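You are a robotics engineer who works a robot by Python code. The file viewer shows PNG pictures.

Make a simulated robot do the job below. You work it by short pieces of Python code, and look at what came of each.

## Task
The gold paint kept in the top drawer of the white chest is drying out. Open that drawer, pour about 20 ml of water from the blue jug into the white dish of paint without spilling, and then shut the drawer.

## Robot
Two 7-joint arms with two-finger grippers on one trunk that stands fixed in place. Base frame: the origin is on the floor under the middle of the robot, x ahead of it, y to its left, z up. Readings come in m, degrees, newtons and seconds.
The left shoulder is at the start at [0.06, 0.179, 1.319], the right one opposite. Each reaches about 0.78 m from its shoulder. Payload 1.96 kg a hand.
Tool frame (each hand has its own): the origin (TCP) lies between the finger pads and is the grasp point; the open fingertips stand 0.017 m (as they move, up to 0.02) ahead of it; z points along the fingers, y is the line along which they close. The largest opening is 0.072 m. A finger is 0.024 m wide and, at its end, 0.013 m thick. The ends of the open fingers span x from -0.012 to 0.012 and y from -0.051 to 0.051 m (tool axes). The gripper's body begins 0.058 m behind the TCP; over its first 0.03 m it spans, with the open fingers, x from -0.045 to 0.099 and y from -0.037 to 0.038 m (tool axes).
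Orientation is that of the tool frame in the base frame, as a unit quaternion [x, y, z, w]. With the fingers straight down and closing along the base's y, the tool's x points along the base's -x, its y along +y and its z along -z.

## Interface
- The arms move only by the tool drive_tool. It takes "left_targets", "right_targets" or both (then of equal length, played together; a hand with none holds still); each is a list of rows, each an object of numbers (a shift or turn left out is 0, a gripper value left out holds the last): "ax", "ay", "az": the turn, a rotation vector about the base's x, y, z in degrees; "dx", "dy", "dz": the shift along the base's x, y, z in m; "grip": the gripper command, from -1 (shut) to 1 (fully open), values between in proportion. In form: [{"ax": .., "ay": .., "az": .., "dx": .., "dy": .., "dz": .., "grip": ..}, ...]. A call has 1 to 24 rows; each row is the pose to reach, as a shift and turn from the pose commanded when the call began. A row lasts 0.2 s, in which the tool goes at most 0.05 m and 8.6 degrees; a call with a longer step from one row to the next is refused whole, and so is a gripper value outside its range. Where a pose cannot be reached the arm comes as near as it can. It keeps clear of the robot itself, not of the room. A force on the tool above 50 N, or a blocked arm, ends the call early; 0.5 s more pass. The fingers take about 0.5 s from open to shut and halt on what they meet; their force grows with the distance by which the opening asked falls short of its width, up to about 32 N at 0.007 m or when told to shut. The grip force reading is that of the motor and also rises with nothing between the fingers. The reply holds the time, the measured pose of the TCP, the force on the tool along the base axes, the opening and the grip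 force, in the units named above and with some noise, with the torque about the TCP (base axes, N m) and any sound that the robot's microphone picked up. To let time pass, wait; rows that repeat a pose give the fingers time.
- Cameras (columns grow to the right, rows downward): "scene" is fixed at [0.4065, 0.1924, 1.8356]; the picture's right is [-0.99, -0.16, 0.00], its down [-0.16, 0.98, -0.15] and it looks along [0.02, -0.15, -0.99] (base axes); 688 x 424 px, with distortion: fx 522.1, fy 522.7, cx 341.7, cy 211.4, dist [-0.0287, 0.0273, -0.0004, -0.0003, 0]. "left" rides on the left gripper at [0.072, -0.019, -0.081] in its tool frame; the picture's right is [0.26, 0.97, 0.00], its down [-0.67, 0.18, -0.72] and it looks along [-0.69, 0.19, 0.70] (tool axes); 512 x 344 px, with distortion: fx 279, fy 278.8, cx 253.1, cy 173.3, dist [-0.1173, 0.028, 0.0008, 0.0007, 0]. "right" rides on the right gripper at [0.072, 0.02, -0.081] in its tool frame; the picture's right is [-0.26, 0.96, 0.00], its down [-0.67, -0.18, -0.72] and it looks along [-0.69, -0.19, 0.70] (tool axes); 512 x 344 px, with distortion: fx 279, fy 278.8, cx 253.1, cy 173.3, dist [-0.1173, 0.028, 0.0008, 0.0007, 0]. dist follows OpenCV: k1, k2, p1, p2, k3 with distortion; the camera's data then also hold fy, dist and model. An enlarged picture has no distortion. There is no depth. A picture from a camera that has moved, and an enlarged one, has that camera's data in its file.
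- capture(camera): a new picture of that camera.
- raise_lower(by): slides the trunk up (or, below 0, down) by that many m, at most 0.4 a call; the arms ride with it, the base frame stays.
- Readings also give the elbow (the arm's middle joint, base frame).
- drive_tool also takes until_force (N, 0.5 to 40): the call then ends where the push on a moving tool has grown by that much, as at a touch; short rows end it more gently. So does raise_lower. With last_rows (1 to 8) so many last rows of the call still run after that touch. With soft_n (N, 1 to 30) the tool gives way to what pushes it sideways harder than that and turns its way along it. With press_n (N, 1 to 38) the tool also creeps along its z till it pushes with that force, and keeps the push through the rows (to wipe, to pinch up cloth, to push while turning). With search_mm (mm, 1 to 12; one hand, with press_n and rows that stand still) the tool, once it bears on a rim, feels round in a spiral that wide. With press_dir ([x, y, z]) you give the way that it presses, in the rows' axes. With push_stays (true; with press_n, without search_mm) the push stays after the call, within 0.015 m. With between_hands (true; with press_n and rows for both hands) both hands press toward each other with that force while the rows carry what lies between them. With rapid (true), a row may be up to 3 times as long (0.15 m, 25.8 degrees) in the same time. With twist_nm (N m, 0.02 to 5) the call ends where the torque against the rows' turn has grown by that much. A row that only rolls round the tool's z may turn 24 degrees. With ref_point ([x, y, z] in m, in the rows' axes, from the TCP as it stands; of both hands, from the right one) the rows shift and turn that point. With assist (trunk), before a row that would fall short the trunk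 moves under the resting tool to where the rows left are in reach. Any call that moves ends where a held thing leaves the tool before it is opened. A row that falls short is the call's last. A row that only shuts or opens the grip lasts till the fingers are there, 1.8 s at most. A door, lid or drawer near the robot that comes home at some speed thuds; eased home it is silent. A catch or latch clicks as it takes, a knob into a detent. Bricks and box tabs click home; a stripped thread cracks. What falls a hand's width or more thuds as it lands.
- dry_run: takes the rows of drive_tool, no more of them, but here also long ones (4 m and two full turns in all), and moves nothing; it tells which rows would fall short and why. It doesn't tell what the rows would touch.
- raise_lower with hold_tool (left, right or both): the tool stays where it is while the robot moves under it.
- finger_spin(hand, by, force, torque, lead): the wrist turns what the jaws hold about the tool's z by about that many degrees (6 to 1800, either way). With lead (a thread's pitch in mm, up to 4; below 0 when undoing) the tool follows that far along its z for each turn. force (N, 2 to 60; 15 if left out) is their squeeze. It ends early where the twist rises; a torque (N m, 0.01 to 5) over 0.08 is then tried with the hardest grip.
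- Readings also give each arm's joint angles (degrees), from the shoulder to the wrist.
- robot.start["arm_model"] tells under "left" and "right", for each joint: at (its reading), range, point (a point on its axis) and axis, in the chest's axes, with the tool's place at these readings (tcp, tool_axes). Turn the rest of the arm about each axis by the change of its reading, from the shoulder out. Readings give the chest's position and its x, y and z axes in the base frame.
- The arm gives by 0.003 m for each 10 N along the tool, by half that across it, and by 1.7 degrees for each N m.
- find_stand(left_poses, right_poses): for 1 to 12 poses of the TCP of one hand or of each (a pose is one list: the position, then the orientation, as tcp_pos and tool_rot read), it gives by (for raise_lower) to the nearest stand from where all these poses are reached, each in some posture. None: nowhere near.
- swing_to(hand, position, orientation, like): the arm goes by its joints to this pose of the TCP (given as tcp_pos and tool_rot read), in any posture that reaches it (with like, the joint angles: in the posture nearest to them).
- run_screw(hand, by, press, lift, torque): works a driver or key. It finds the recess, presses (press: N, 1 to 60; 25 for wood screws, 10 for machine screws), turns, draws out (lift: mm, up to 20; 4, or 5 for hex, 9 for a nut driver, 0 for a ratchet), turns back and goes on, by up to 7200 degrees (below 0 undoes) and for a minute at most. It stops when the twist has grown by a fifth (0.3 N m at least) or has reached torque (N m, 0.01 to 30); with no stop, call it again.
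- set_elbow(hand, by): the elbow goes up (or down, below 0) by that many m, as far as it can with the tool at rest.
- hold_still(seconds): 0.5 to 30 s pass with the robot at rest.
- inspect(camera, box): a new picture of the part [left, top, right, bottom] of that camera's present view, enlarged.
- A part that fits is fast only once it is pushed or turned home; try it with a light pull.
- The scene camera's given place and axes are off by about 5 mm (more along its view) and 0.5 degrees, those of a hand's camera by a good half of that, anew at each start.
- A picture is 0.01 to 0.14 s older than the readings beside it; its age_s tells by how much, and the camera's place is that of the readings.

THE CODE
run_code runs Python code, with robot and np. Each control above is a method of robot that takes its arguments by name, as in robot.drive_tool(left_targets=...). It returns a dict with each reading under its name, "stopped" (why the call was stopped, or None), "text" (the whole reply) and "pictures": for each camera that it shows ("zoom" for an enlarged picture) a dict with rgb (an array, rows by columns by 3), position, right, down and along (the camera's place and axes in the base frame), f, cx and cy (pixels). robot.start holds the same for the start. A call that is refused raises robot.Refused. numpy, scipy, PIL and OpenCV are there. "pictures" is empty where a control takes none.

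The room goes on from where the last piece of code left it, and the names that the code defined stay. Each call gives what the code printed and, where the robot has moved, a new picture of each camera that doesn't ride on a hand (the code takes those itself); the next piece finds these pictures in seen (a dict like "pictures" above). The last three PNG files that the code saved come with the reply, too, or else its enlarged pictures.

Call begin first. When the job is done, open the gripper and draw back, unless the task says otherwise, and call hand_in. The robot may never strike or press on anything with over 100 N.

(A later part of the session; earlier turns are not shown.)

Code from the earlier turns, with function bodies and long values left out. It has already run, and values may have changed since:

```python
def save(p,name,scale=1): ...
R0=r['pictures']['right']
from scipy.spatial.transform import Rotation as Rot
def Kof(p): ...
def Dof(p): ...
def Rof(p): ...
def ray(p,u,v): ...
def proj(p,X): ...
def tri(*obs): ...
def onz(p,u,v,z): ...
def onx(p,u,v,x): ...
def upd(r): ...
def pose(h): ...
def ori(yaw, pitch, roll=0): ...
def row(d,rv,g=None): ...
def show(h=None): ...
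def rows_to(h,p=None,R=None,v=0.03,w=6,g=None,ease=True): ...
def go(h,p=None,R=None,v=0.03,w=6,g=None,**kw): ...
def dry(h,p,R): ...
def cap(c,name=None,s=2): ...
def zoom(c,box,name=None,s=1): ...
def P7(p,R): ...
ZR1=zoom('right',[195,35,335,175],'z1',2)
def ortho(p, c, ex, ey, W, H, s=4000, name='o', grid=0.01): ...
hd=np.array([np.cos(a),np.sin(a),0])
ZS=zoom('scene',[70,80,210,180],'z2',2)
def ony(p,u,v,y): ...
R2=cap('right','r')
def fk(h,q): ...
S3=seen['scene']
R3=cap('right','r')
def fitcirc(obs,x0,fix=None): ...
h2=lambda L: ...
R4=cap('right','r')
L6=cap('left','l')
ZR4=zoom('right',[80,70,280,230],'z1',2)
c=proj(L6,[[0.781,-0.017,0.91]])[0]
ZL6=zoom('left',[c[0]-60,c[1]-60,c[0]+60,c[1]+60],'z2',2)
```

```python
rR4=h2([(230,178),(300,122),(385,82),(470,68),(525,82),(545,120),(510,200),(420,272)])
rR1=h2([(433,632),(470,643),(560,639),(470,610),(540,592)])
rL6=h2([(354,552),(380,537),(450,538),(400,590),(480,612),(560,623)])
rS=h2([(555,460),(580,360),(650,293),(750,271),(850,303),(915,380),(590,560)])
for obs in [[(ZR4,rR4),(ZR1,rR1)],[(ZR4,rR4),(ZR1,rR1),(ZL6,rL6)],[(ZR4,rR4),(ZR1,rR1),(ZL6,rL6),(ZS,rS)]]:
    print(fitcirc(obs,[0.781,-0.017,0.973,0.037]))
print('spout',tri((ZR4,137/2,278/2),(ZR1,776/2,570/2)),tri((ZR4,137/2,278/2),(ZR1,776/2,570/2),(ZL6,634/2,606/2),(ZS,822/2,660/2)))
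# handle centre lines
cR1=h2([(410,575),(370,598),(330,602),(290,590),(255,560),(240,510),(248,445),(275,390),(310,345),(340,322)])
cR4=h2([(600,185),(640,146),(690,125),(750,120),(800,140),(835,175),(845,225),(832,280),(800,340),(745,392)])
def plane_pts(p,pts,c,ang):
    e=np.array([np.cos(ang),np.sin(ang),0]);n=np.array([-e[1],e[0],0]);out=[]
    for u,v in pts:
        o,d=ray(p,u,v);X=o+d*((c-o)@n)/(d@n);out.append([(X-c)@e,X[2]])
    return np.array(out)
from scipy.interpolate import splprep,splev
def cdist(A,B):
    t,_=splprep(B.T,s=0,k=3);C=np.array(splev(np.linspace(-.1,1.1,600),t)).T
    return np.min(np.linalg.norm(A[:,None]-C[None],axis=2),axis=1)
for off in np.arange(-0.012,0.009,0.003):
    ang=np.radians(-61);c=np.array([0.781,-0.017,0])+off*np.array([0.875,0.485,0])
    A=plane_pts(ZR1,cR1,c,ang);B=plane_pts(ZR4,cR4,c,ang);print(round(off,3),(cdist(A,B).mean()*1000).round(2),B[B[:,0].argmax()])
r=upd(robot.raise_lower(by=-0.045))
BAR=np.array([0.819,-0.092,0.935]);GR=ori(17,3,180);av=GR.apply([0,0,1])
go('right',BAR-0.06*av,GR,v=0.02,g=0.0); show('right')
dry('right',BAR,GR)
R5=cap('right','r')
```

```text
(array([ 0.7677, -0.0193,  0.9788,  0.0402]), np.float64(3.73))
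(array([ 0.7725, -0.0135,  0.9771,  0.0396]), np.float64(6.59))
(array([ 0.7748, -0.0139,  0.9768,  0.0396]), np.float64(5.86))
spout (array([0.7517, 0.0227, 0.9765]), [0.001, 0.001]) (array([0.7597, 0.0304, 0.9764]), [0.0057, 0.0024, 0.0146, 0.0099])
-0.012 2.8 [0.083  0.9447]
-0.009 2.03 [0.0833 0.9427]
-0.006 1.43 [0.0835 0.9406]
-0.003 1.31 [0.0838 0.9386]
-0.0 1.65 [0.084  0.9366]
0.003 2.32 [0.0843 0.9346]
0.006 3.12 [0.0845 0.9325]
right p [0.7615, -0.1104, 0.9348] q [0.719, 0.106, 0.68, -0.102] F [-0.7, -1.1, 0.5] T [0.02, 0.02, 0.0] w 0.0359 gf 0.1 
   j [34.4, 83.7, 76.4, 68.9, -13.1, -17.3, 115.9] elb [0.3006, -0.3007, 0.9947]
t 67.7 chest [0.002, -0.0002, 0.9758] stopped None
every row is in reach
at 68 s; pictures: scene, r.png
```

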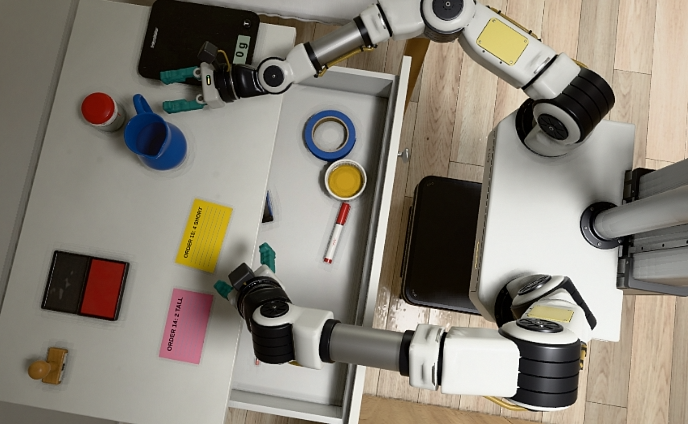

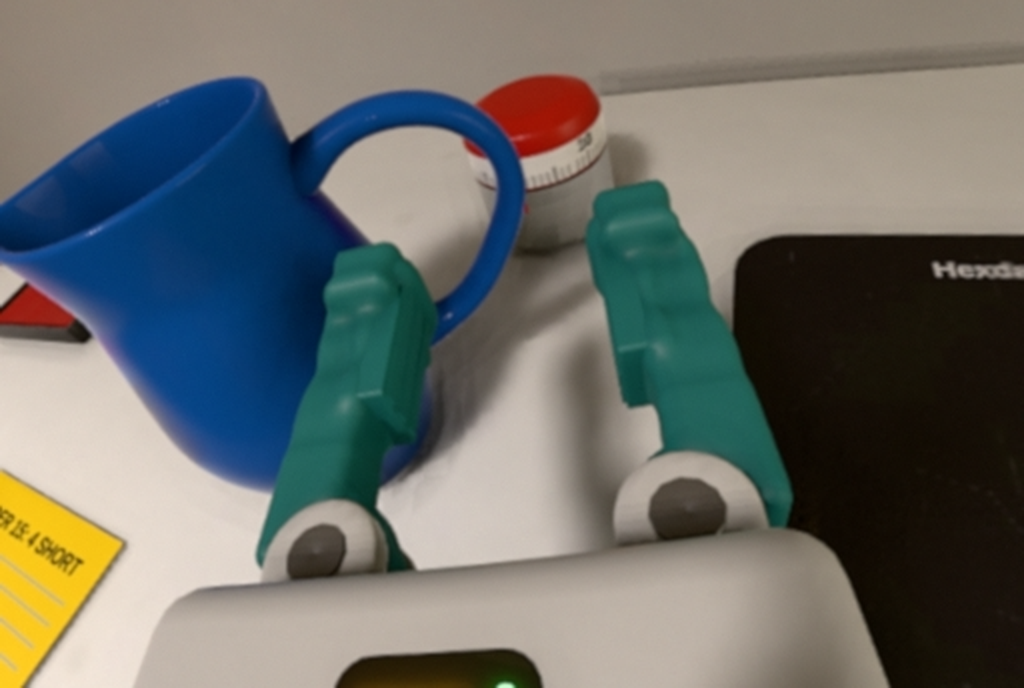

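```python
cR5=h2([(318,152),(350,122),(405,107),(455,113),(492,140),(511,185),(506,225),(485,275),(455,312)])
for off in np.arange(-0.012,0.009,0.003):
    ang=np.radians(-61);c=np.array([0.781,-0.017,0])+off*np.array([0.875,0.485,0])
    A=plane_pts(ZR1,cR1,c,ang);B=plane_pts(ZR4,cR4,c,ang);C=plane_pts(R5,cR5,c,ang);print(round(off,3),(cdist(C,A).mean()*1000).round(2),(cdist(C,B).mean()*1000).round(2),C[C[:,0].argmax()])
c=np.array([0.781,-0.017,0])-0.003*np.array([0.875,0.485,0])
_=ortho(R5,[c[0],c[1],0.91],hd,[0,0,1],0.2,0.18,5000,'o')
ZS2=zoom('scene',[100,50,240,150],'z1',2)
p,R=pose('right')
print(proj(R5,[p+R.apply([0.012,0.018,0.018]),p+R.apply([0.012,-0.018,0.018]),BAR])*2)
print(proj(ZS2,[p+R.apply([0.012,0.025,0.018]),p+R.apply([0.012,-0.025,0.018]),BAR])*2)
```

```text
-0.012 3.16 2.15 [0.0829 0.9329]
-0.009 2.72 1.85 [0.0831 0.931 ]
-0.006 2.43 1.55 [0.0833 0.9292]
-0.003 2.28 1.25 [0.0835 0.9274]
-0.0 2.43 0.95 [0.0837 0.9255]
0.003 2.79 0.65 [0.0839 0.9237]
0.006 3.15 0.53 [0.0841 0.9219]
[[584.7555 200.3944]
 [417.0343 239.1993]
 [505.6038 161.4147]]
[[614.7362 241.6025]
 [634.546  462.3703]
 [449.2526 399.5996]]
at 68 s; pictures: o.png, z1.png
```

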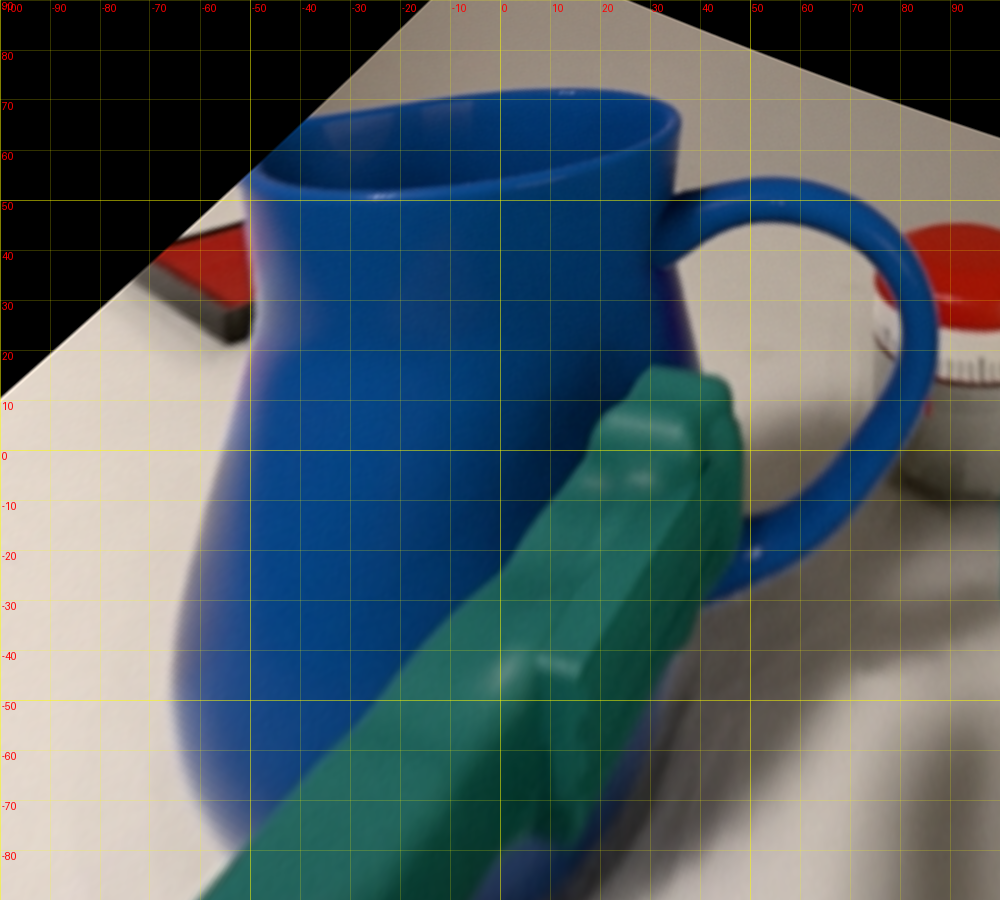

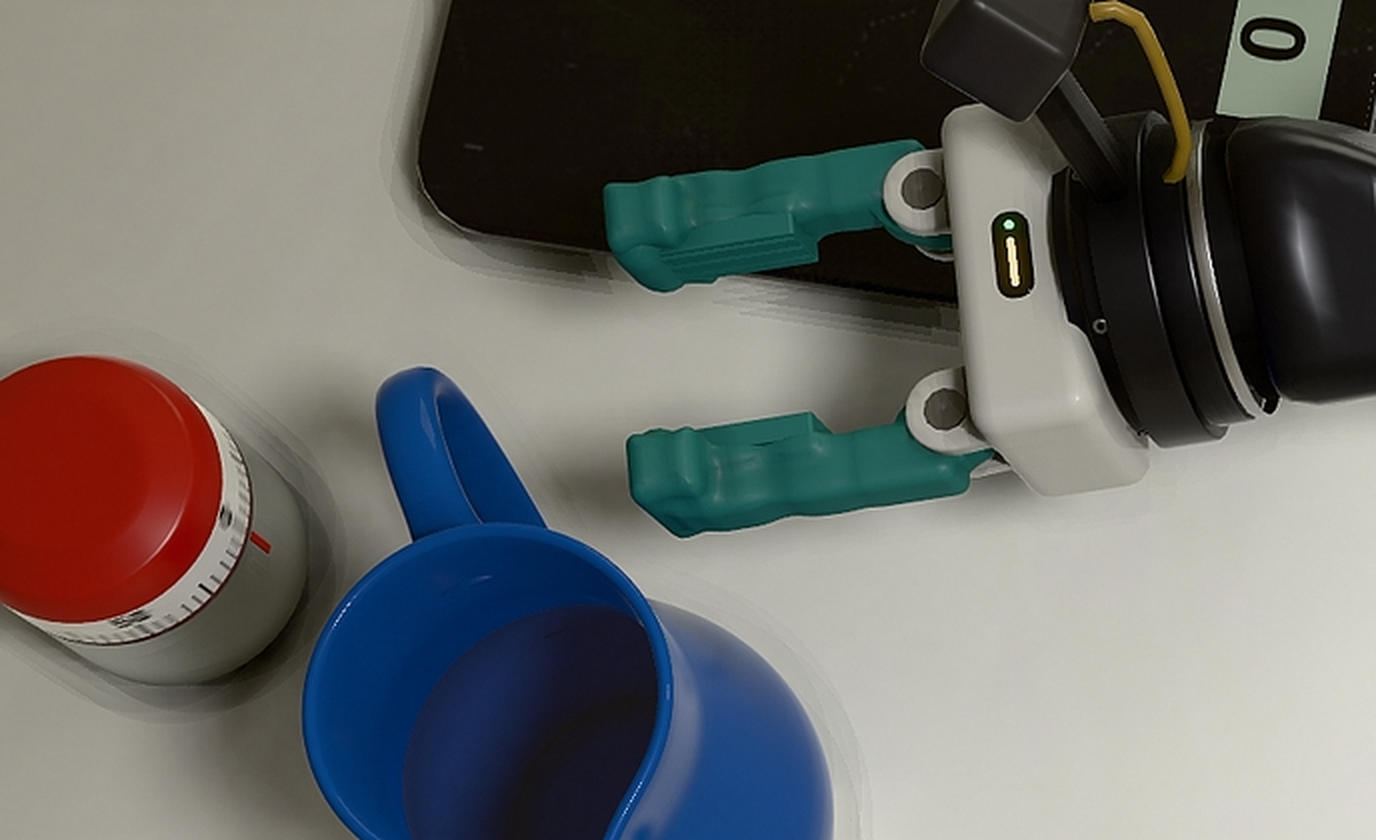

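```python
BAR=np.array([0.8195,-0.0912,0.934]);GR=ori(16,3,180);av=GR.apply([0,0,1])
go('right',BAR-0.025*av,GR,v=0.008,until_force=3); show('right')
R6=cap('right','r0')
go('right',BAR+0.002*av,GR,v=0.004,until_force=3); show('right')
R7=cap('right','r')
ZS3=zoom('scene',[100,50,240,150],'z1',2)
```

```text
right p [0.7972, -0.0978, 0.9373] q [0.717, 0.1, 0.683, -0.097] F [0.1, 0.6, -0.4] T [0.03, -0.02, -0.02] w 0.0359 gf 0.0 
   j [24.1, 86.9, 77.8, 51.6, -14.6, -11.5, 115.7] elb [0.3194, -0.2597, 0.9847]
t 69.7 chest [0.0021, 0.0, 0.9758] stopped None
right p [0.8215, -0.0903, 0.9346] q [0.717, 0.1, 0.683, -0.097] F [0.7, -0.5, -0.2] T [-0.02, 0.0, 0.02] w 0.0359 gf 0.1 
   j [12.8, 92.3, 87.2, 30.6, -22.4, -1.9, 113.8] elb [0.3316, -0.2042, 0.9643]
t 72.3 chest [0.0019, 0.0004, 0.9753] stopped None
at 72 s; pictures: scene, r0.png, r.png, z1.png
```

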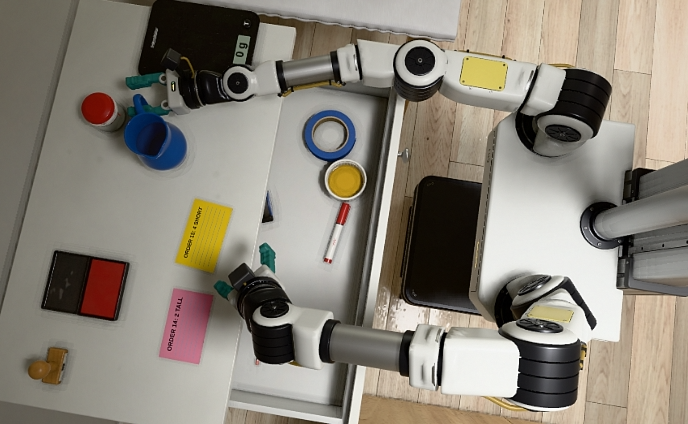

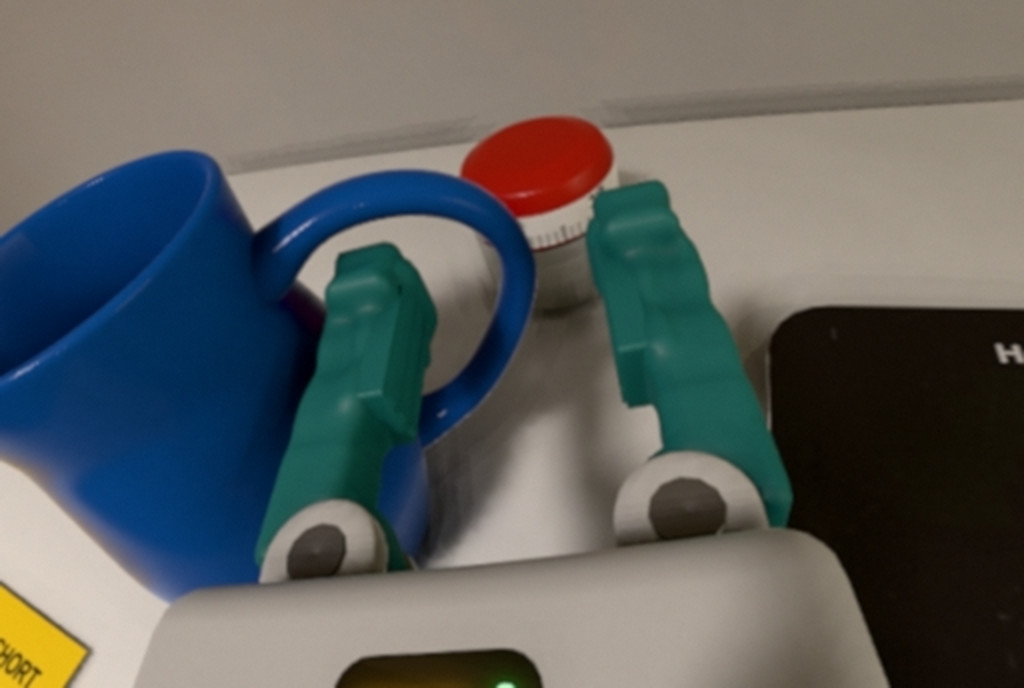

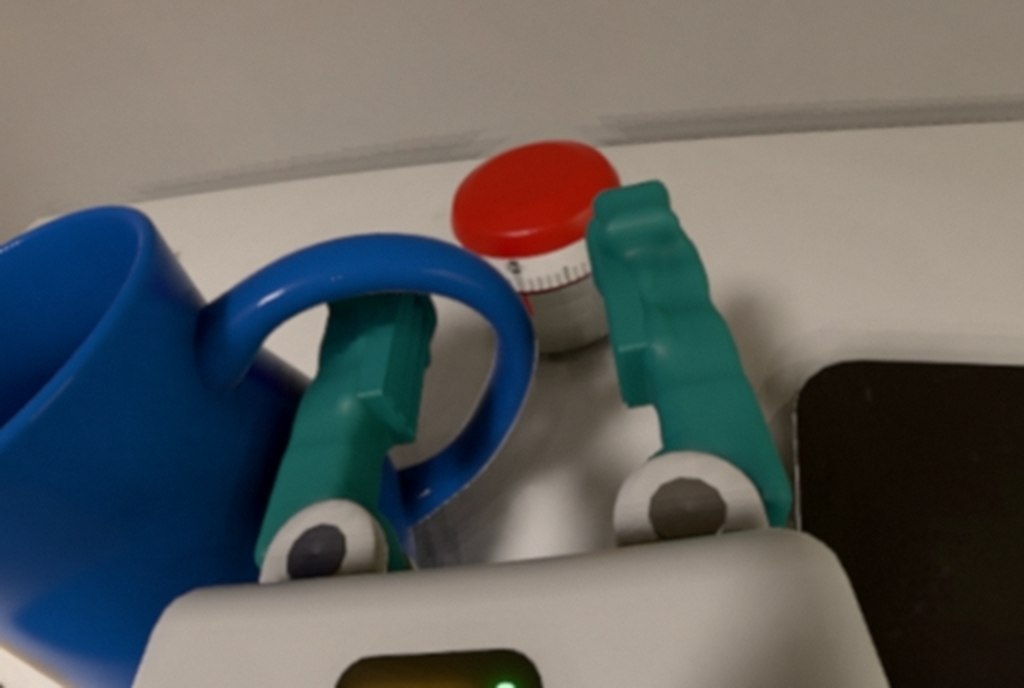

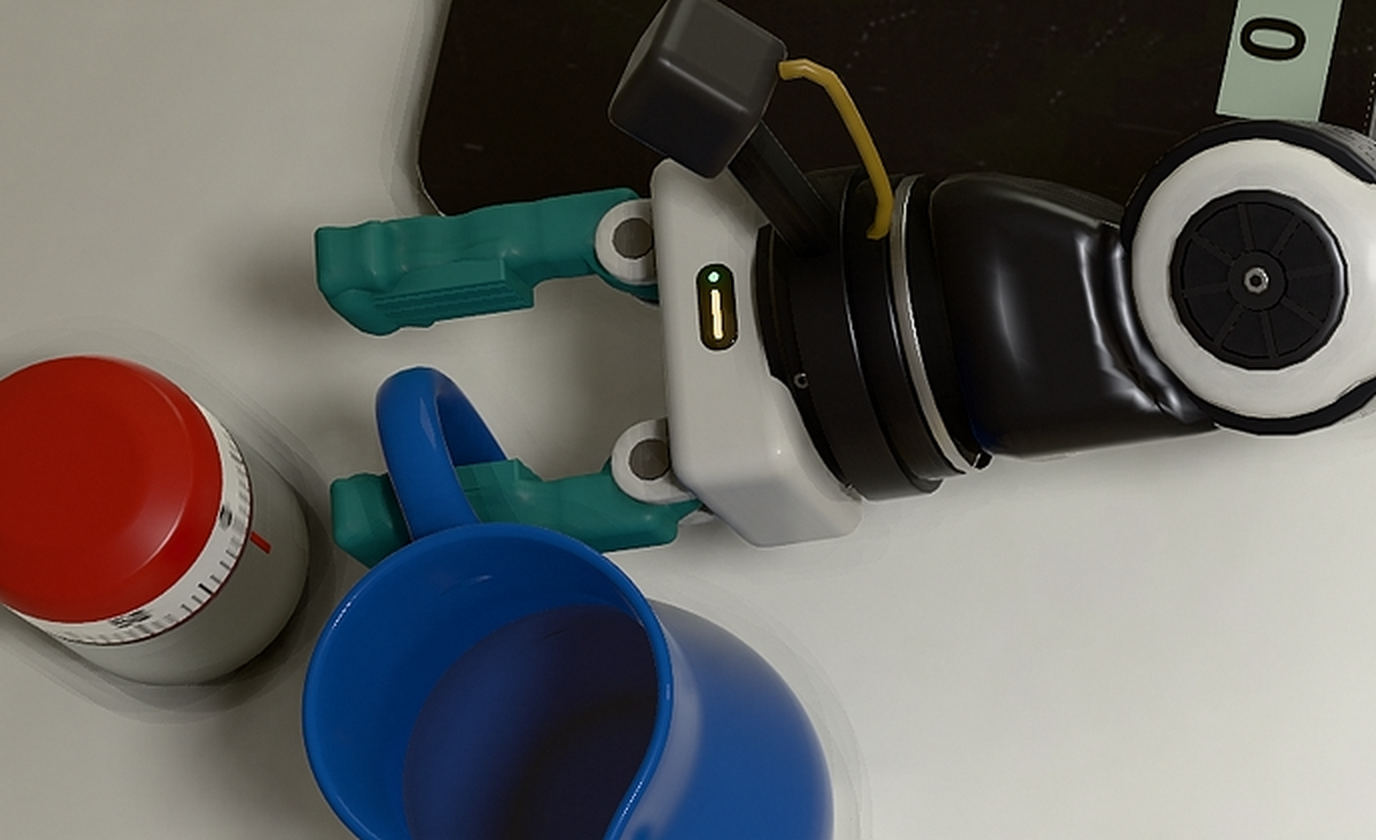

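```python
HOME=pose('right')
r=upd(robot.hold_still(seconds=3)); print(r['text']); F0=np.array(r['right_ft_force'])
r=upd(robot.drive_tool(right_targets=[dict(grip=g) for g in [-0.2,-0.4,-0.55,-0.7,-0.85,-1,-1]])); show('right')
R8=cap('right','r0')
go('right',pose('right')[0]+[0,0,0.008],None,v=0.002); 
r=upd(robot.hold_still(seconds=1)); show('right')
R9=cap('right','r')
c=proj(cap('left'),[[0.781,-0.017,0.91]])[0]
ZL7=zoom('left',[c[0]-70,c[1]-70,c[0]+70,c[1]+70],'z2',2)
```

```text
time: 75.3
left_tcp_pos: [0.5611, 0.1893, 0.9963]
left_tool_rot: [0.329, 0.896, -0.103, 0.281]
left_ft_force: [0.0, 0.0, -0.5]
left_mean force: [-0.07, 0.09, -0.1]
left_torque: [0.02, -0.01, -0.01]
left_width: 0.0719
left_finger_force: 0.0
left_joint angles: [39.2, 21.1, 35.1, 91.2, 18.3, 48.7, -58.4]
left_elbow: [0.1682, 0.2418, 1.2178]
right_tcp_pos: [0.8214, -0.0898, 0.9347]
right_tool_rot: [0.717, 0.101, 0.683, -0.098]
right_ft_force: [-0.2, -0.2, 0.2]
right_mean force: [-0.03, -0.04, -0.04]
right_torque: [-0.02, -0.01, 0.03]
right_width: 0.0359
right_finger_force: 0.1
right_joint angles: [12.8, 92.3, 87.3, 30.6, -22.5, -1.9, 113.8]
right_elbow: [0.3316, -0.2042, 0.9643]
trunk travel left (down, up): [-0.519, 0.471]
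chest position: [0.0019, 0.0005, 0.9753]
chest axes: [[1.0, 0.0, -0.0028], [0.0, 1.0, -0.0003], [0.0028, 0.0003, 1.0]]
right p [0.8219, -0.0898, 0.9347] q [0.718, 0.107, 0.682, -0.092] F [-1.0, 0.0, 0.8] T [-0.36, -0.19, 0.06] w 0.0022 gf 29.1 
   j [12.8, 91.6, 85.4, 30.7, -21.7, -1.8, 114.0] elb [0.3301, -0.2039, 0.9676]
t 78.8 chest [0.0029, -0.0001, 0.9747] stopped None
right p [0.8212, -0.0896, 0.9427] q [0.717, 0.104, 0.683, -0.095] F [-0.4, -0.5, -5.4] T [-0.4, -0.13, -0.04] w 0.0022 gf 29.2 
   j [13.7, 90.0, 82.7, 32.5, -19.3, -2.7, 115.3] elb [0.3313, -0.2091, 0.9715]
t 82.3 chest [0.003, -0.0001, 0.9747] stopped None
at 82 s; pictures: scene, r0.png, r.png, z2.png
```

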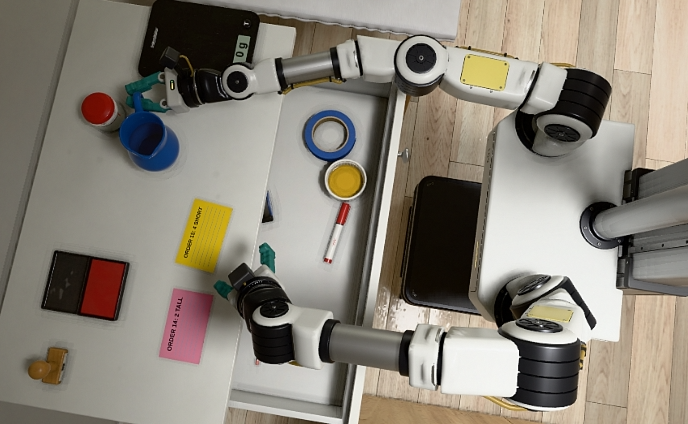

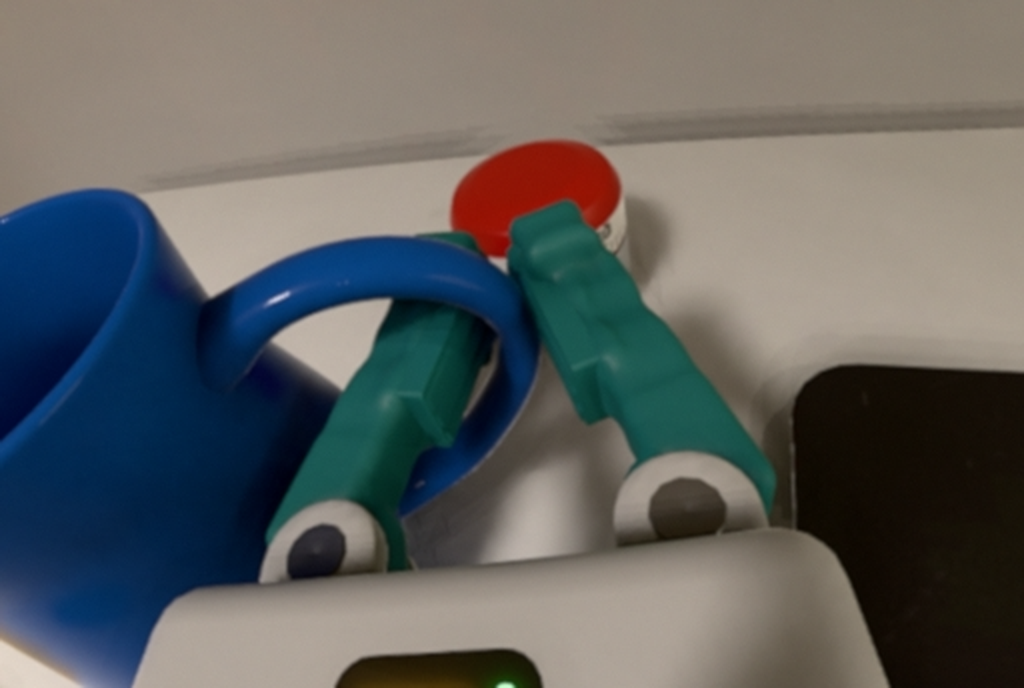

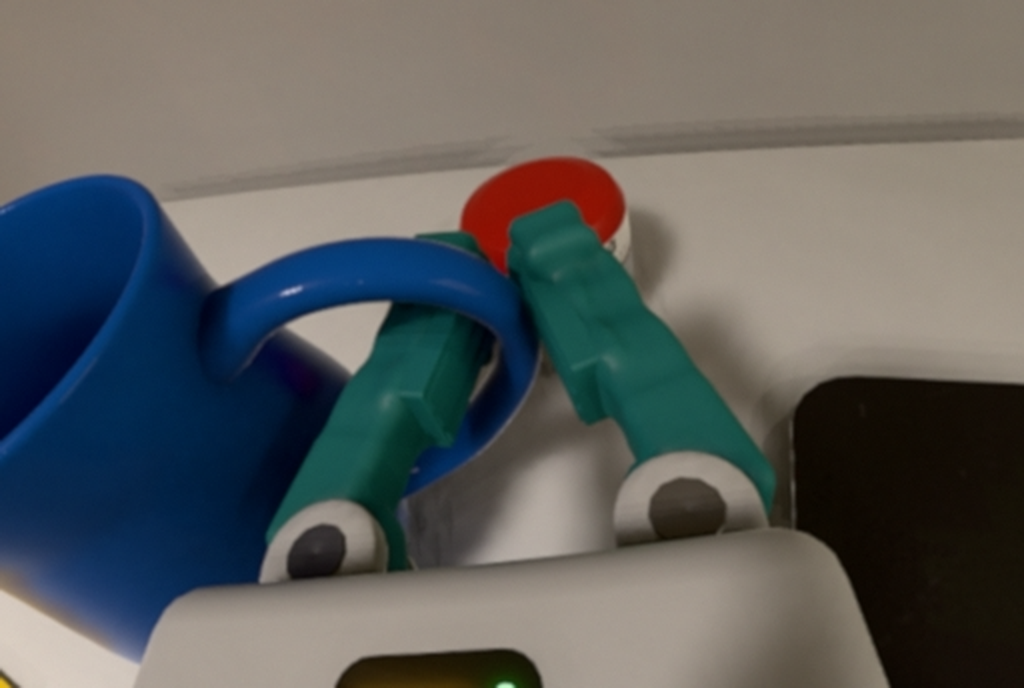

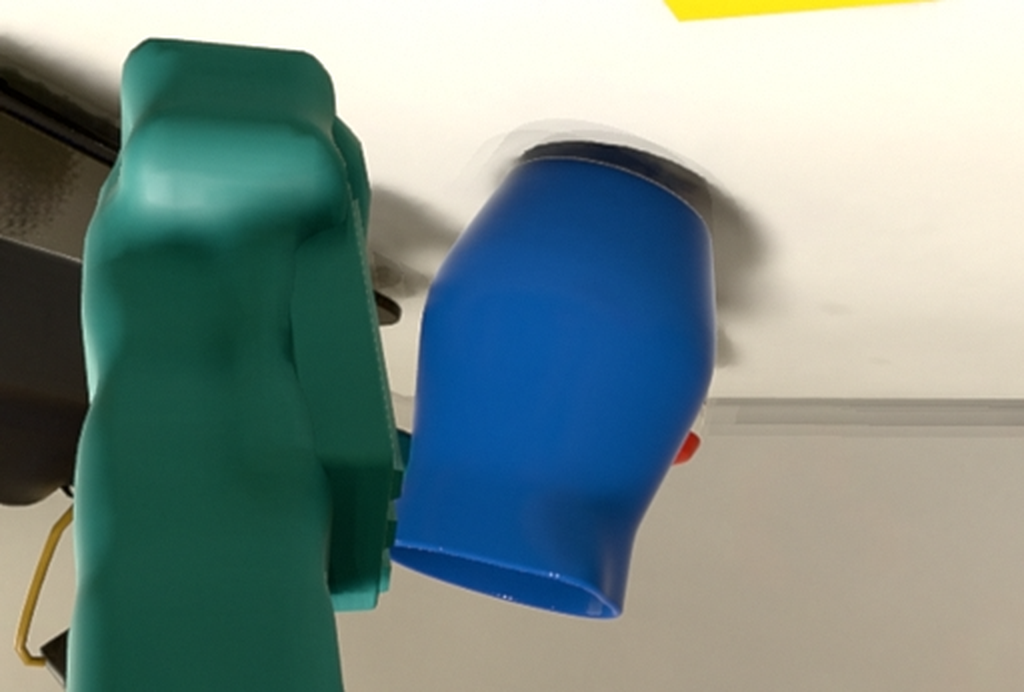

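```python
print(r['right_mean force'])
for i in range(3):
    r=upd(robot.hold_still(seconds=5)); print(r['right_mean force'],r['right_torque'],r['right_width'],r['right_tcp_pos'])
R10=cap('right','r')
c=proj(cap('left'),[[0.781,-0.017,0.91]])[0]
ZL8=zoom('left',[c[0]-70,c[1]-70,c[0]+70,c[1]+70],'z2',2)
ZS4=zoom('scene',[90,60,230,180],'z1',2)
def bluemask(p):
    a=np.asarray(p['rgb']).astype(float);return (a[...,2]>1.5*a[...,0]+15)&(a[...,2]>1.25*a[...,1])
for a,b in [(R9,R10),(ZL7,ZL8)]:
    ma,mb=bluemask(a),bluemask(b);print(ma.sum(),mb.sum(),np.argwhere(ma).mean(0),np.argwhere(mb).mean(0))
```

```text
[-0.15, -0.07, -5.56]
[-0.12, 0.04, -5.33] [-0.4, -0.14, 0.02] 0.0022 [0.8212, -0.0896, 0.9427]
[-0.01, 0.03, -5.38] [-0.41, -0.15, -0.01] 0.0022 [0.8212, -0.0896, 0.9427]
[-0.01, 0.08, -5.28] [-0.4, -0.17, -0.01] 0.0022 [0.8212, -0.0896, 0.9427]
32466 32515 [195.3889  92.8733] [194.955   93.0893]
26576 26538 [193.1954 276.4578] [193.4435 276.969 ]
at 97 s; pictures: scene, r.png, z2.png, z1.png
```

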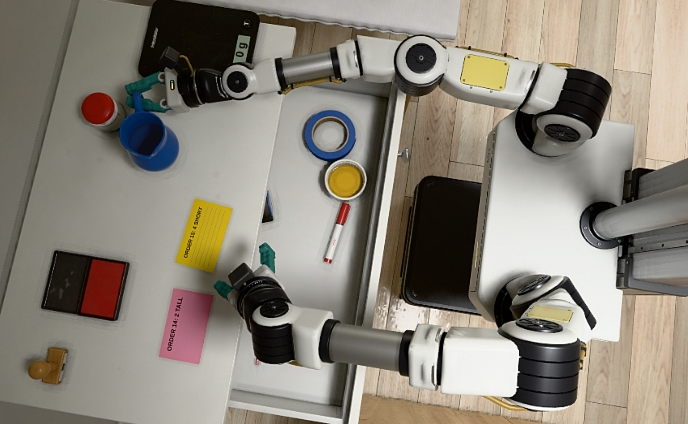

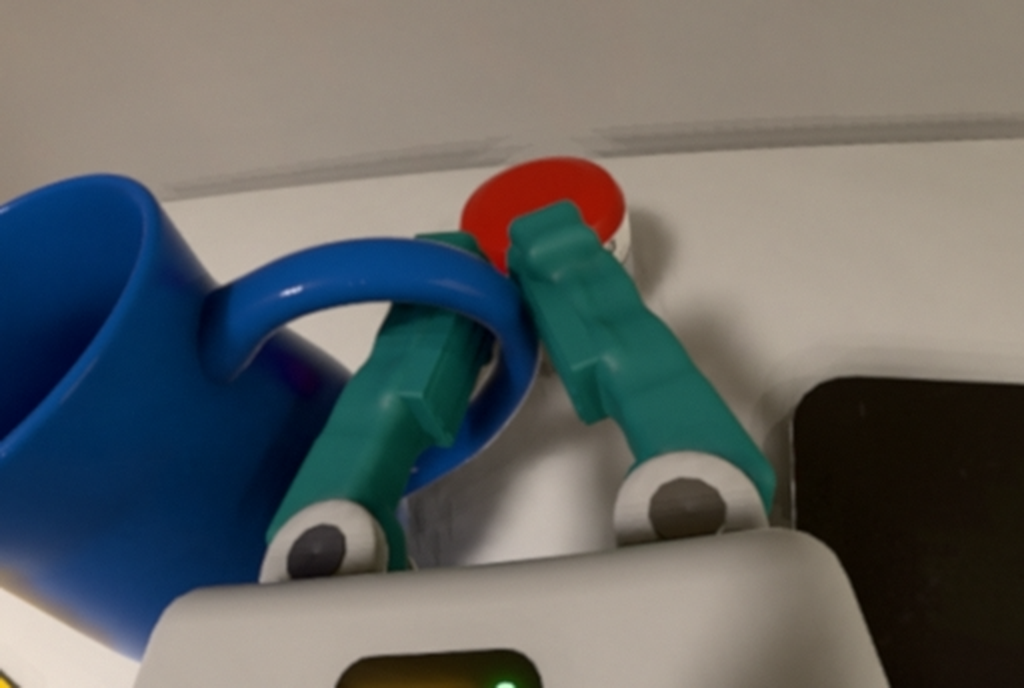

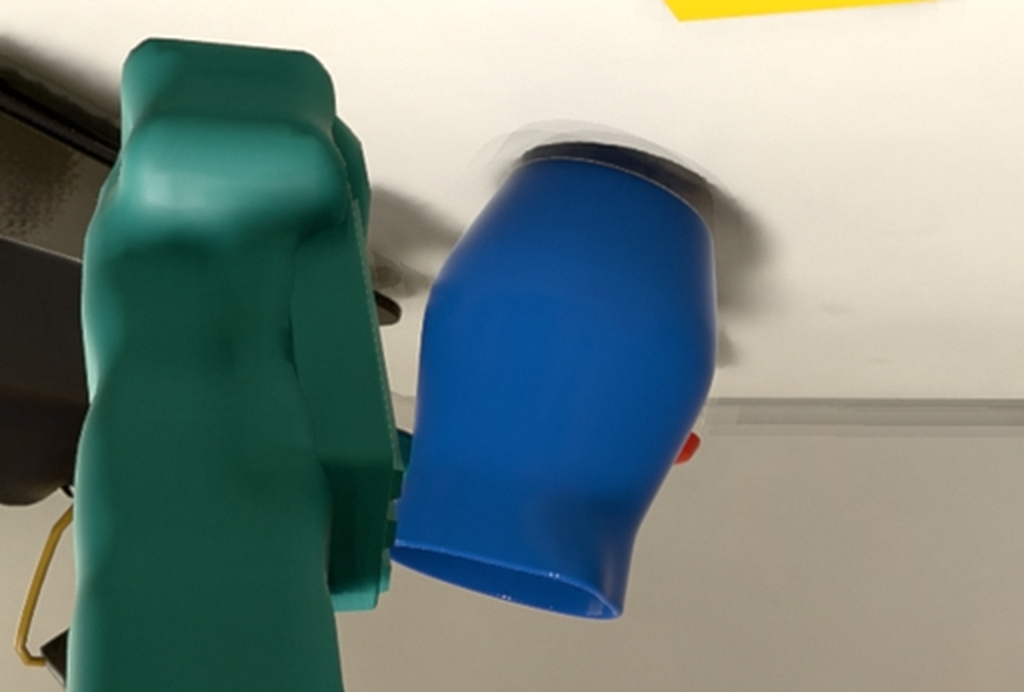

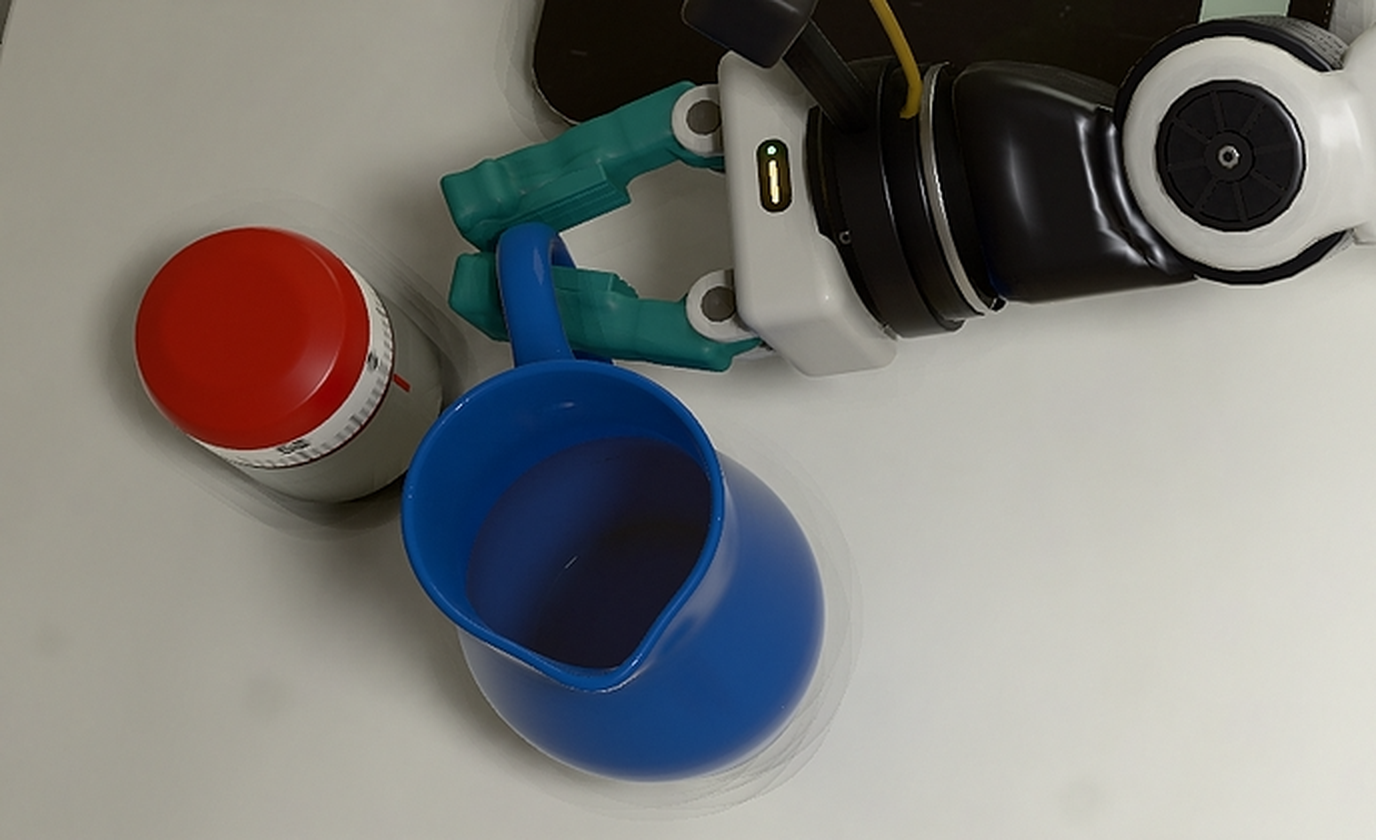

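```python
print('disp',tri((R2,197/2,40/2),(R3,778/2,90/2),(R0,314/2,232/2)),tri((R2,333/2,59/2),(R3,800/2,0),(R0,402/2,241/2),(R4,872/2,632/2)))
print('logo',tri((R2,347/2,201/2),(R3,964/2,111/2),(R0,440/2,384/2),(R4,838/2,276/2),(S3,154,38)))
print('T',tri((R2,157/2,67/2),(R3,748/2,115/2),(R0,293/2,254/2),(S3,247,24)))
print('fan knob',tri((R0,137/2,343/2),(L6,113/2,180/2)))
for x in [0.7,0.75,0.8,0.85,0.9]: print(x,onx(R0,182/2,490/2,x),onx(R2,47/2,420/2,x))
for uv in [(137,80),(247,92),(255,8)]: print(onz(S3,*uv,0.865))
```

```text
disp (array([ 0.6789, -0.273 ,  0.8597]), [0.0039, 0.0128, 0.0093]) (array([ 0.6796, -0.2118,  0.8735]), [0.0073, 0.0152, 0.01, 0.017])
logo (array([ 0.8515, -0.2367,  0.8688]), [0.001, 0.002, 0.0016, 0.0014, 0.0006])
T (array([ 0.676 , -0.2942,  0.8694]), [0.0014, 0.0025, 0.0021, 0.0016])
fan knob (array([ 0.7733, -0.5712,  0.8019]), [0.0013, 0.0013])
0.7 [ 0.7    -0.3254  1.0558] [ 0.7    -0.3642  1.034 ]
0.75 [ 0.75   -0.3834  1.0202] [ 0.75   -0.4037  1.0257]
0.8 [ 0.8    -0.4414  0.9846] [ 0.8    -0.4432  1.0174]
0.85 [ 0.85   -0.4994  0.9491] [ 0.85   -0.4828  1.0091]
0.9 [ 0.9    -0.5574  0.9135] [ 0.9    -0.5223  1.0007]
[ 0.8677 -0.1478  0.865 ]
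[ 0.6492 -0.157   0.865 ]
[ 0.6663 -0.3334  0.865 ]
at 97 s; pictures: none, as the robot has not moved
```

```python
def gos(h,p=None,R=None,n=16,g=None,**kw):
    d,rv,_=rows_to(h,p,R)
    s=(1-np.cos(np.pi*(np.arange(n)+1)/n))/2
    r=upd(robot.drive_tool(**{h+'_targets':[row(d*a,rv*a,g) for a in s]},**kw))
    if r['stopped']: print('STOP',r['stopped'])
    extra=[l for l in r['text'].split('\n') if l.split(':')[0] not in r or 'sound' in l or 'short' in l]
    if extra: print(extra)
    return r
p,R=pose('right');RH=R
gos('right',[0.80,-0.095,0.99],None,n=12); show('right')
RS=Rot.from_euler('z',-18,degrees=True)*RH
gos('right',[0.765,-0.317,0.985],RS,n=24); show('right')
R11=cap('right','r')
ZS5=zoom('scene',[120,0,280,100],'z1',2)
```

```text
right p [0.7991, -0.094, 0.9889] q [0.717, 0.104, 0.683, -0.095] F [0.0, 0.6, -5.3] T [-0.42, -0.17, -0.02] w 0.0022 gf 29.3 
   j [21.8, 76.4, 68.2, 50.4, -4.3, -9.4, 119.2] elb [0.3174, -0.2478, 1.0296]
t 100.1 chest [0.0029, -0.0002, 0.9747] stopped None
right p [0.7664, -0.3182, 0.9859] q [0.726, -0.011, 0.687, 0.013] F [0.9, 0.6, -5.9] T [-0.45, -0.04, -0.03] w 0.0022 gf 29.3 
   j [45.0, 71.0, 65.4, 63.3, -5.0, -15.7, 124.9] elb [0.2634, -0.3415, 1.0435]
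t 105.8 chest [0.0033, 0.0003, 0.9722] stopped None
at 106 s; pictures: scene, r.png, z1.png
```

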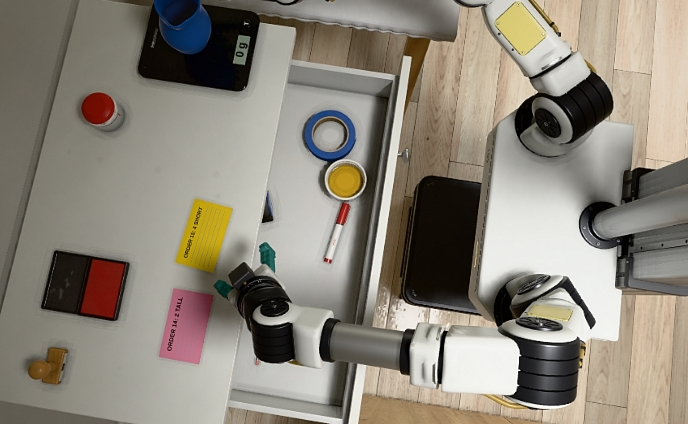

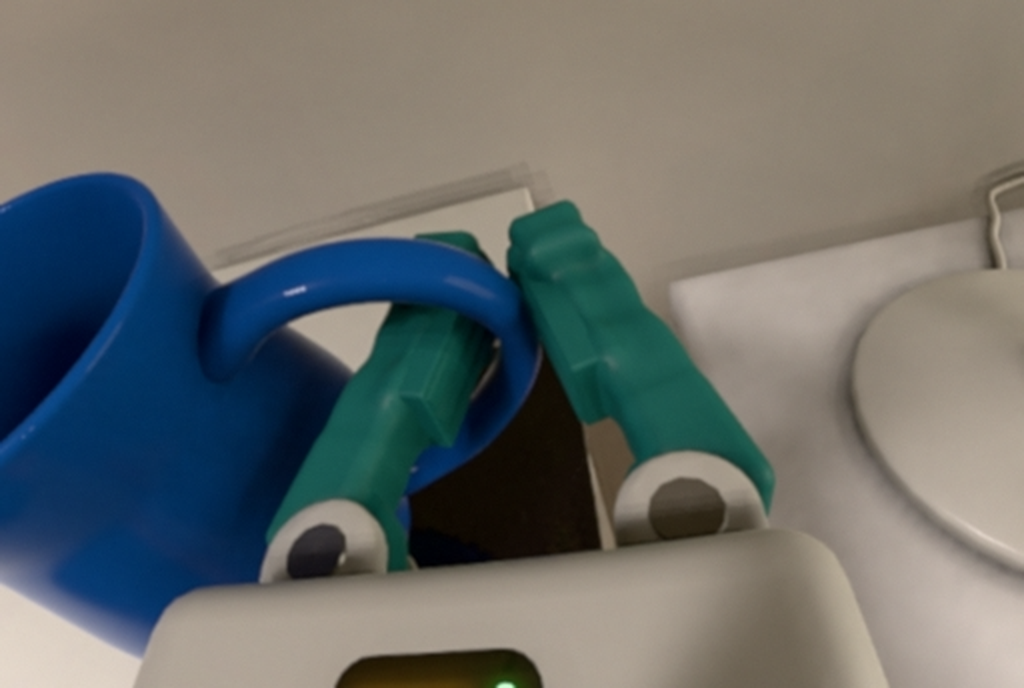

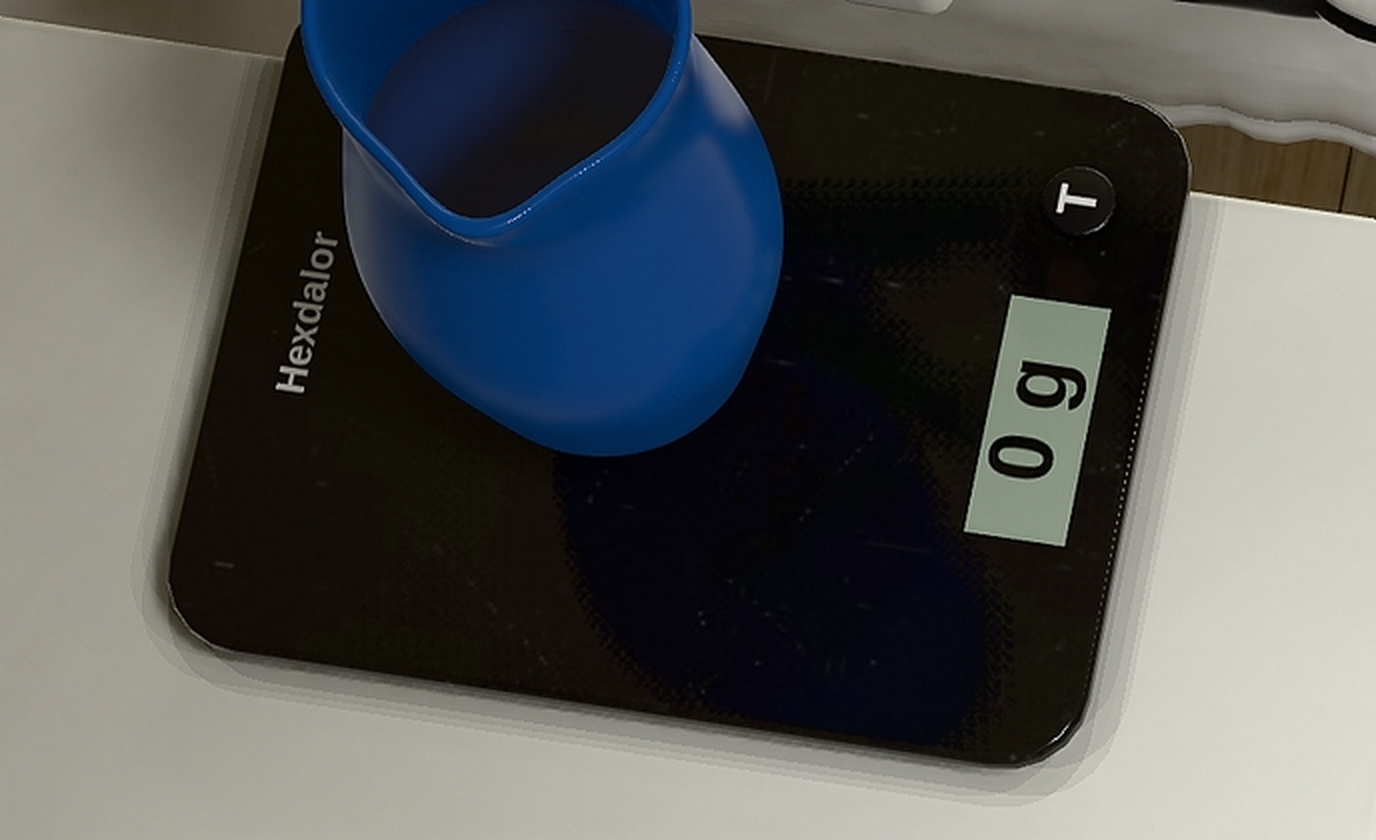

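```python
p,R=pose('right')
gos('right',[p[0],p[1],0.967],None,n=6); show('right')
r=upd(robot.drive_tool(right_targets=[dict(dz=-0.001*(i+1)) for i in range(14)],until_force=4.5)); show('right')
r=upd(robot.hold_still(seconds=1)); print(r['right_mean force'],r['right_torque'])
ZW=zoom('scene',[215,10,275,80],'z1')
```

```text
right p [0.7647, -0.318, 0.9665] q [0.727, -0.011, 0.686, 0.013] F [0.2, 0.6, -4.8] T [-0.49, -0.05, -0.02] w 0.0022 gf 28.8 
   j [45.8, 74.1, 67.1, 64.1, -8.2, -17.0, 124.7] elb [0.2657, -0.3439, 1.0338]
t 107.3 chest [0.0033, 0.0002, 0.9722] stopped None
right p [0.7661, -0.3161, 0.953] q [0.727, -0.013, 0.687, 0.013] F [0.6, -0.4, -3.0] T [-0.3, 0.01, 0.03] w 0.0022 gf 29.0 
   j [45.9, 76.5, 68.1, 63.8, -10.4, -17.7, 124.7] elb [0.2705, -0.3476, 1.0245]
t 110.5 chest [0.003, 0.0002, 0.9723] stopped None
[0.48, -0.99, -2.39] [-0.29, 0.03, 0.01]
at 111 s; pictures: scene, z1.png
```

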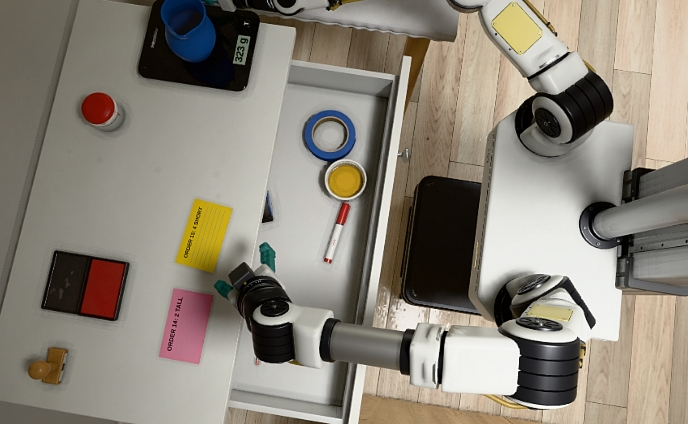

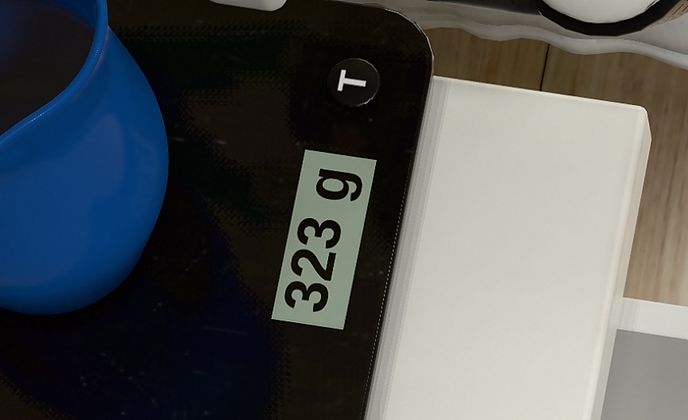

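```python
r=upd(robot.drive_tool(right_targets=[dict(dz=-0.001),dict(dz=-0.001,grip=-0.9),dict(dz=-0.001,grip=-0.8),dict(dz=-0.001,grip=-0.65),dict(dz=-0.001,grip=-0.4),dict(dz=-0.001,grip=-0.1)]))
r=upd(robot.hold_still(seconds=3)); show('right'); print(r['right_mean force'])
ZW=zoom('scene',[215,10,275,80],'z1')
R12=cap('right','r')
```

```text
right p [0.766, -0.3174, 0.9526] q [0.725, -0.012, 0.688, 0.012] F [-0.5, -0.4, -0.3] T [-0.03, 0.0, 0.01] w 0.032 gf 0.1 
   j [45.9, 77.2, 68.6, 63.6, -11.2, -17.7, 124.6] elb [0.268, -0.3495, 1.0185]
t 116.1 chest [0.0025, -0.0011, 0.9709] stopped None
[0.03, 0.07, -0.01]
at 116 s; pictures: scene, z1.png, r.png
```

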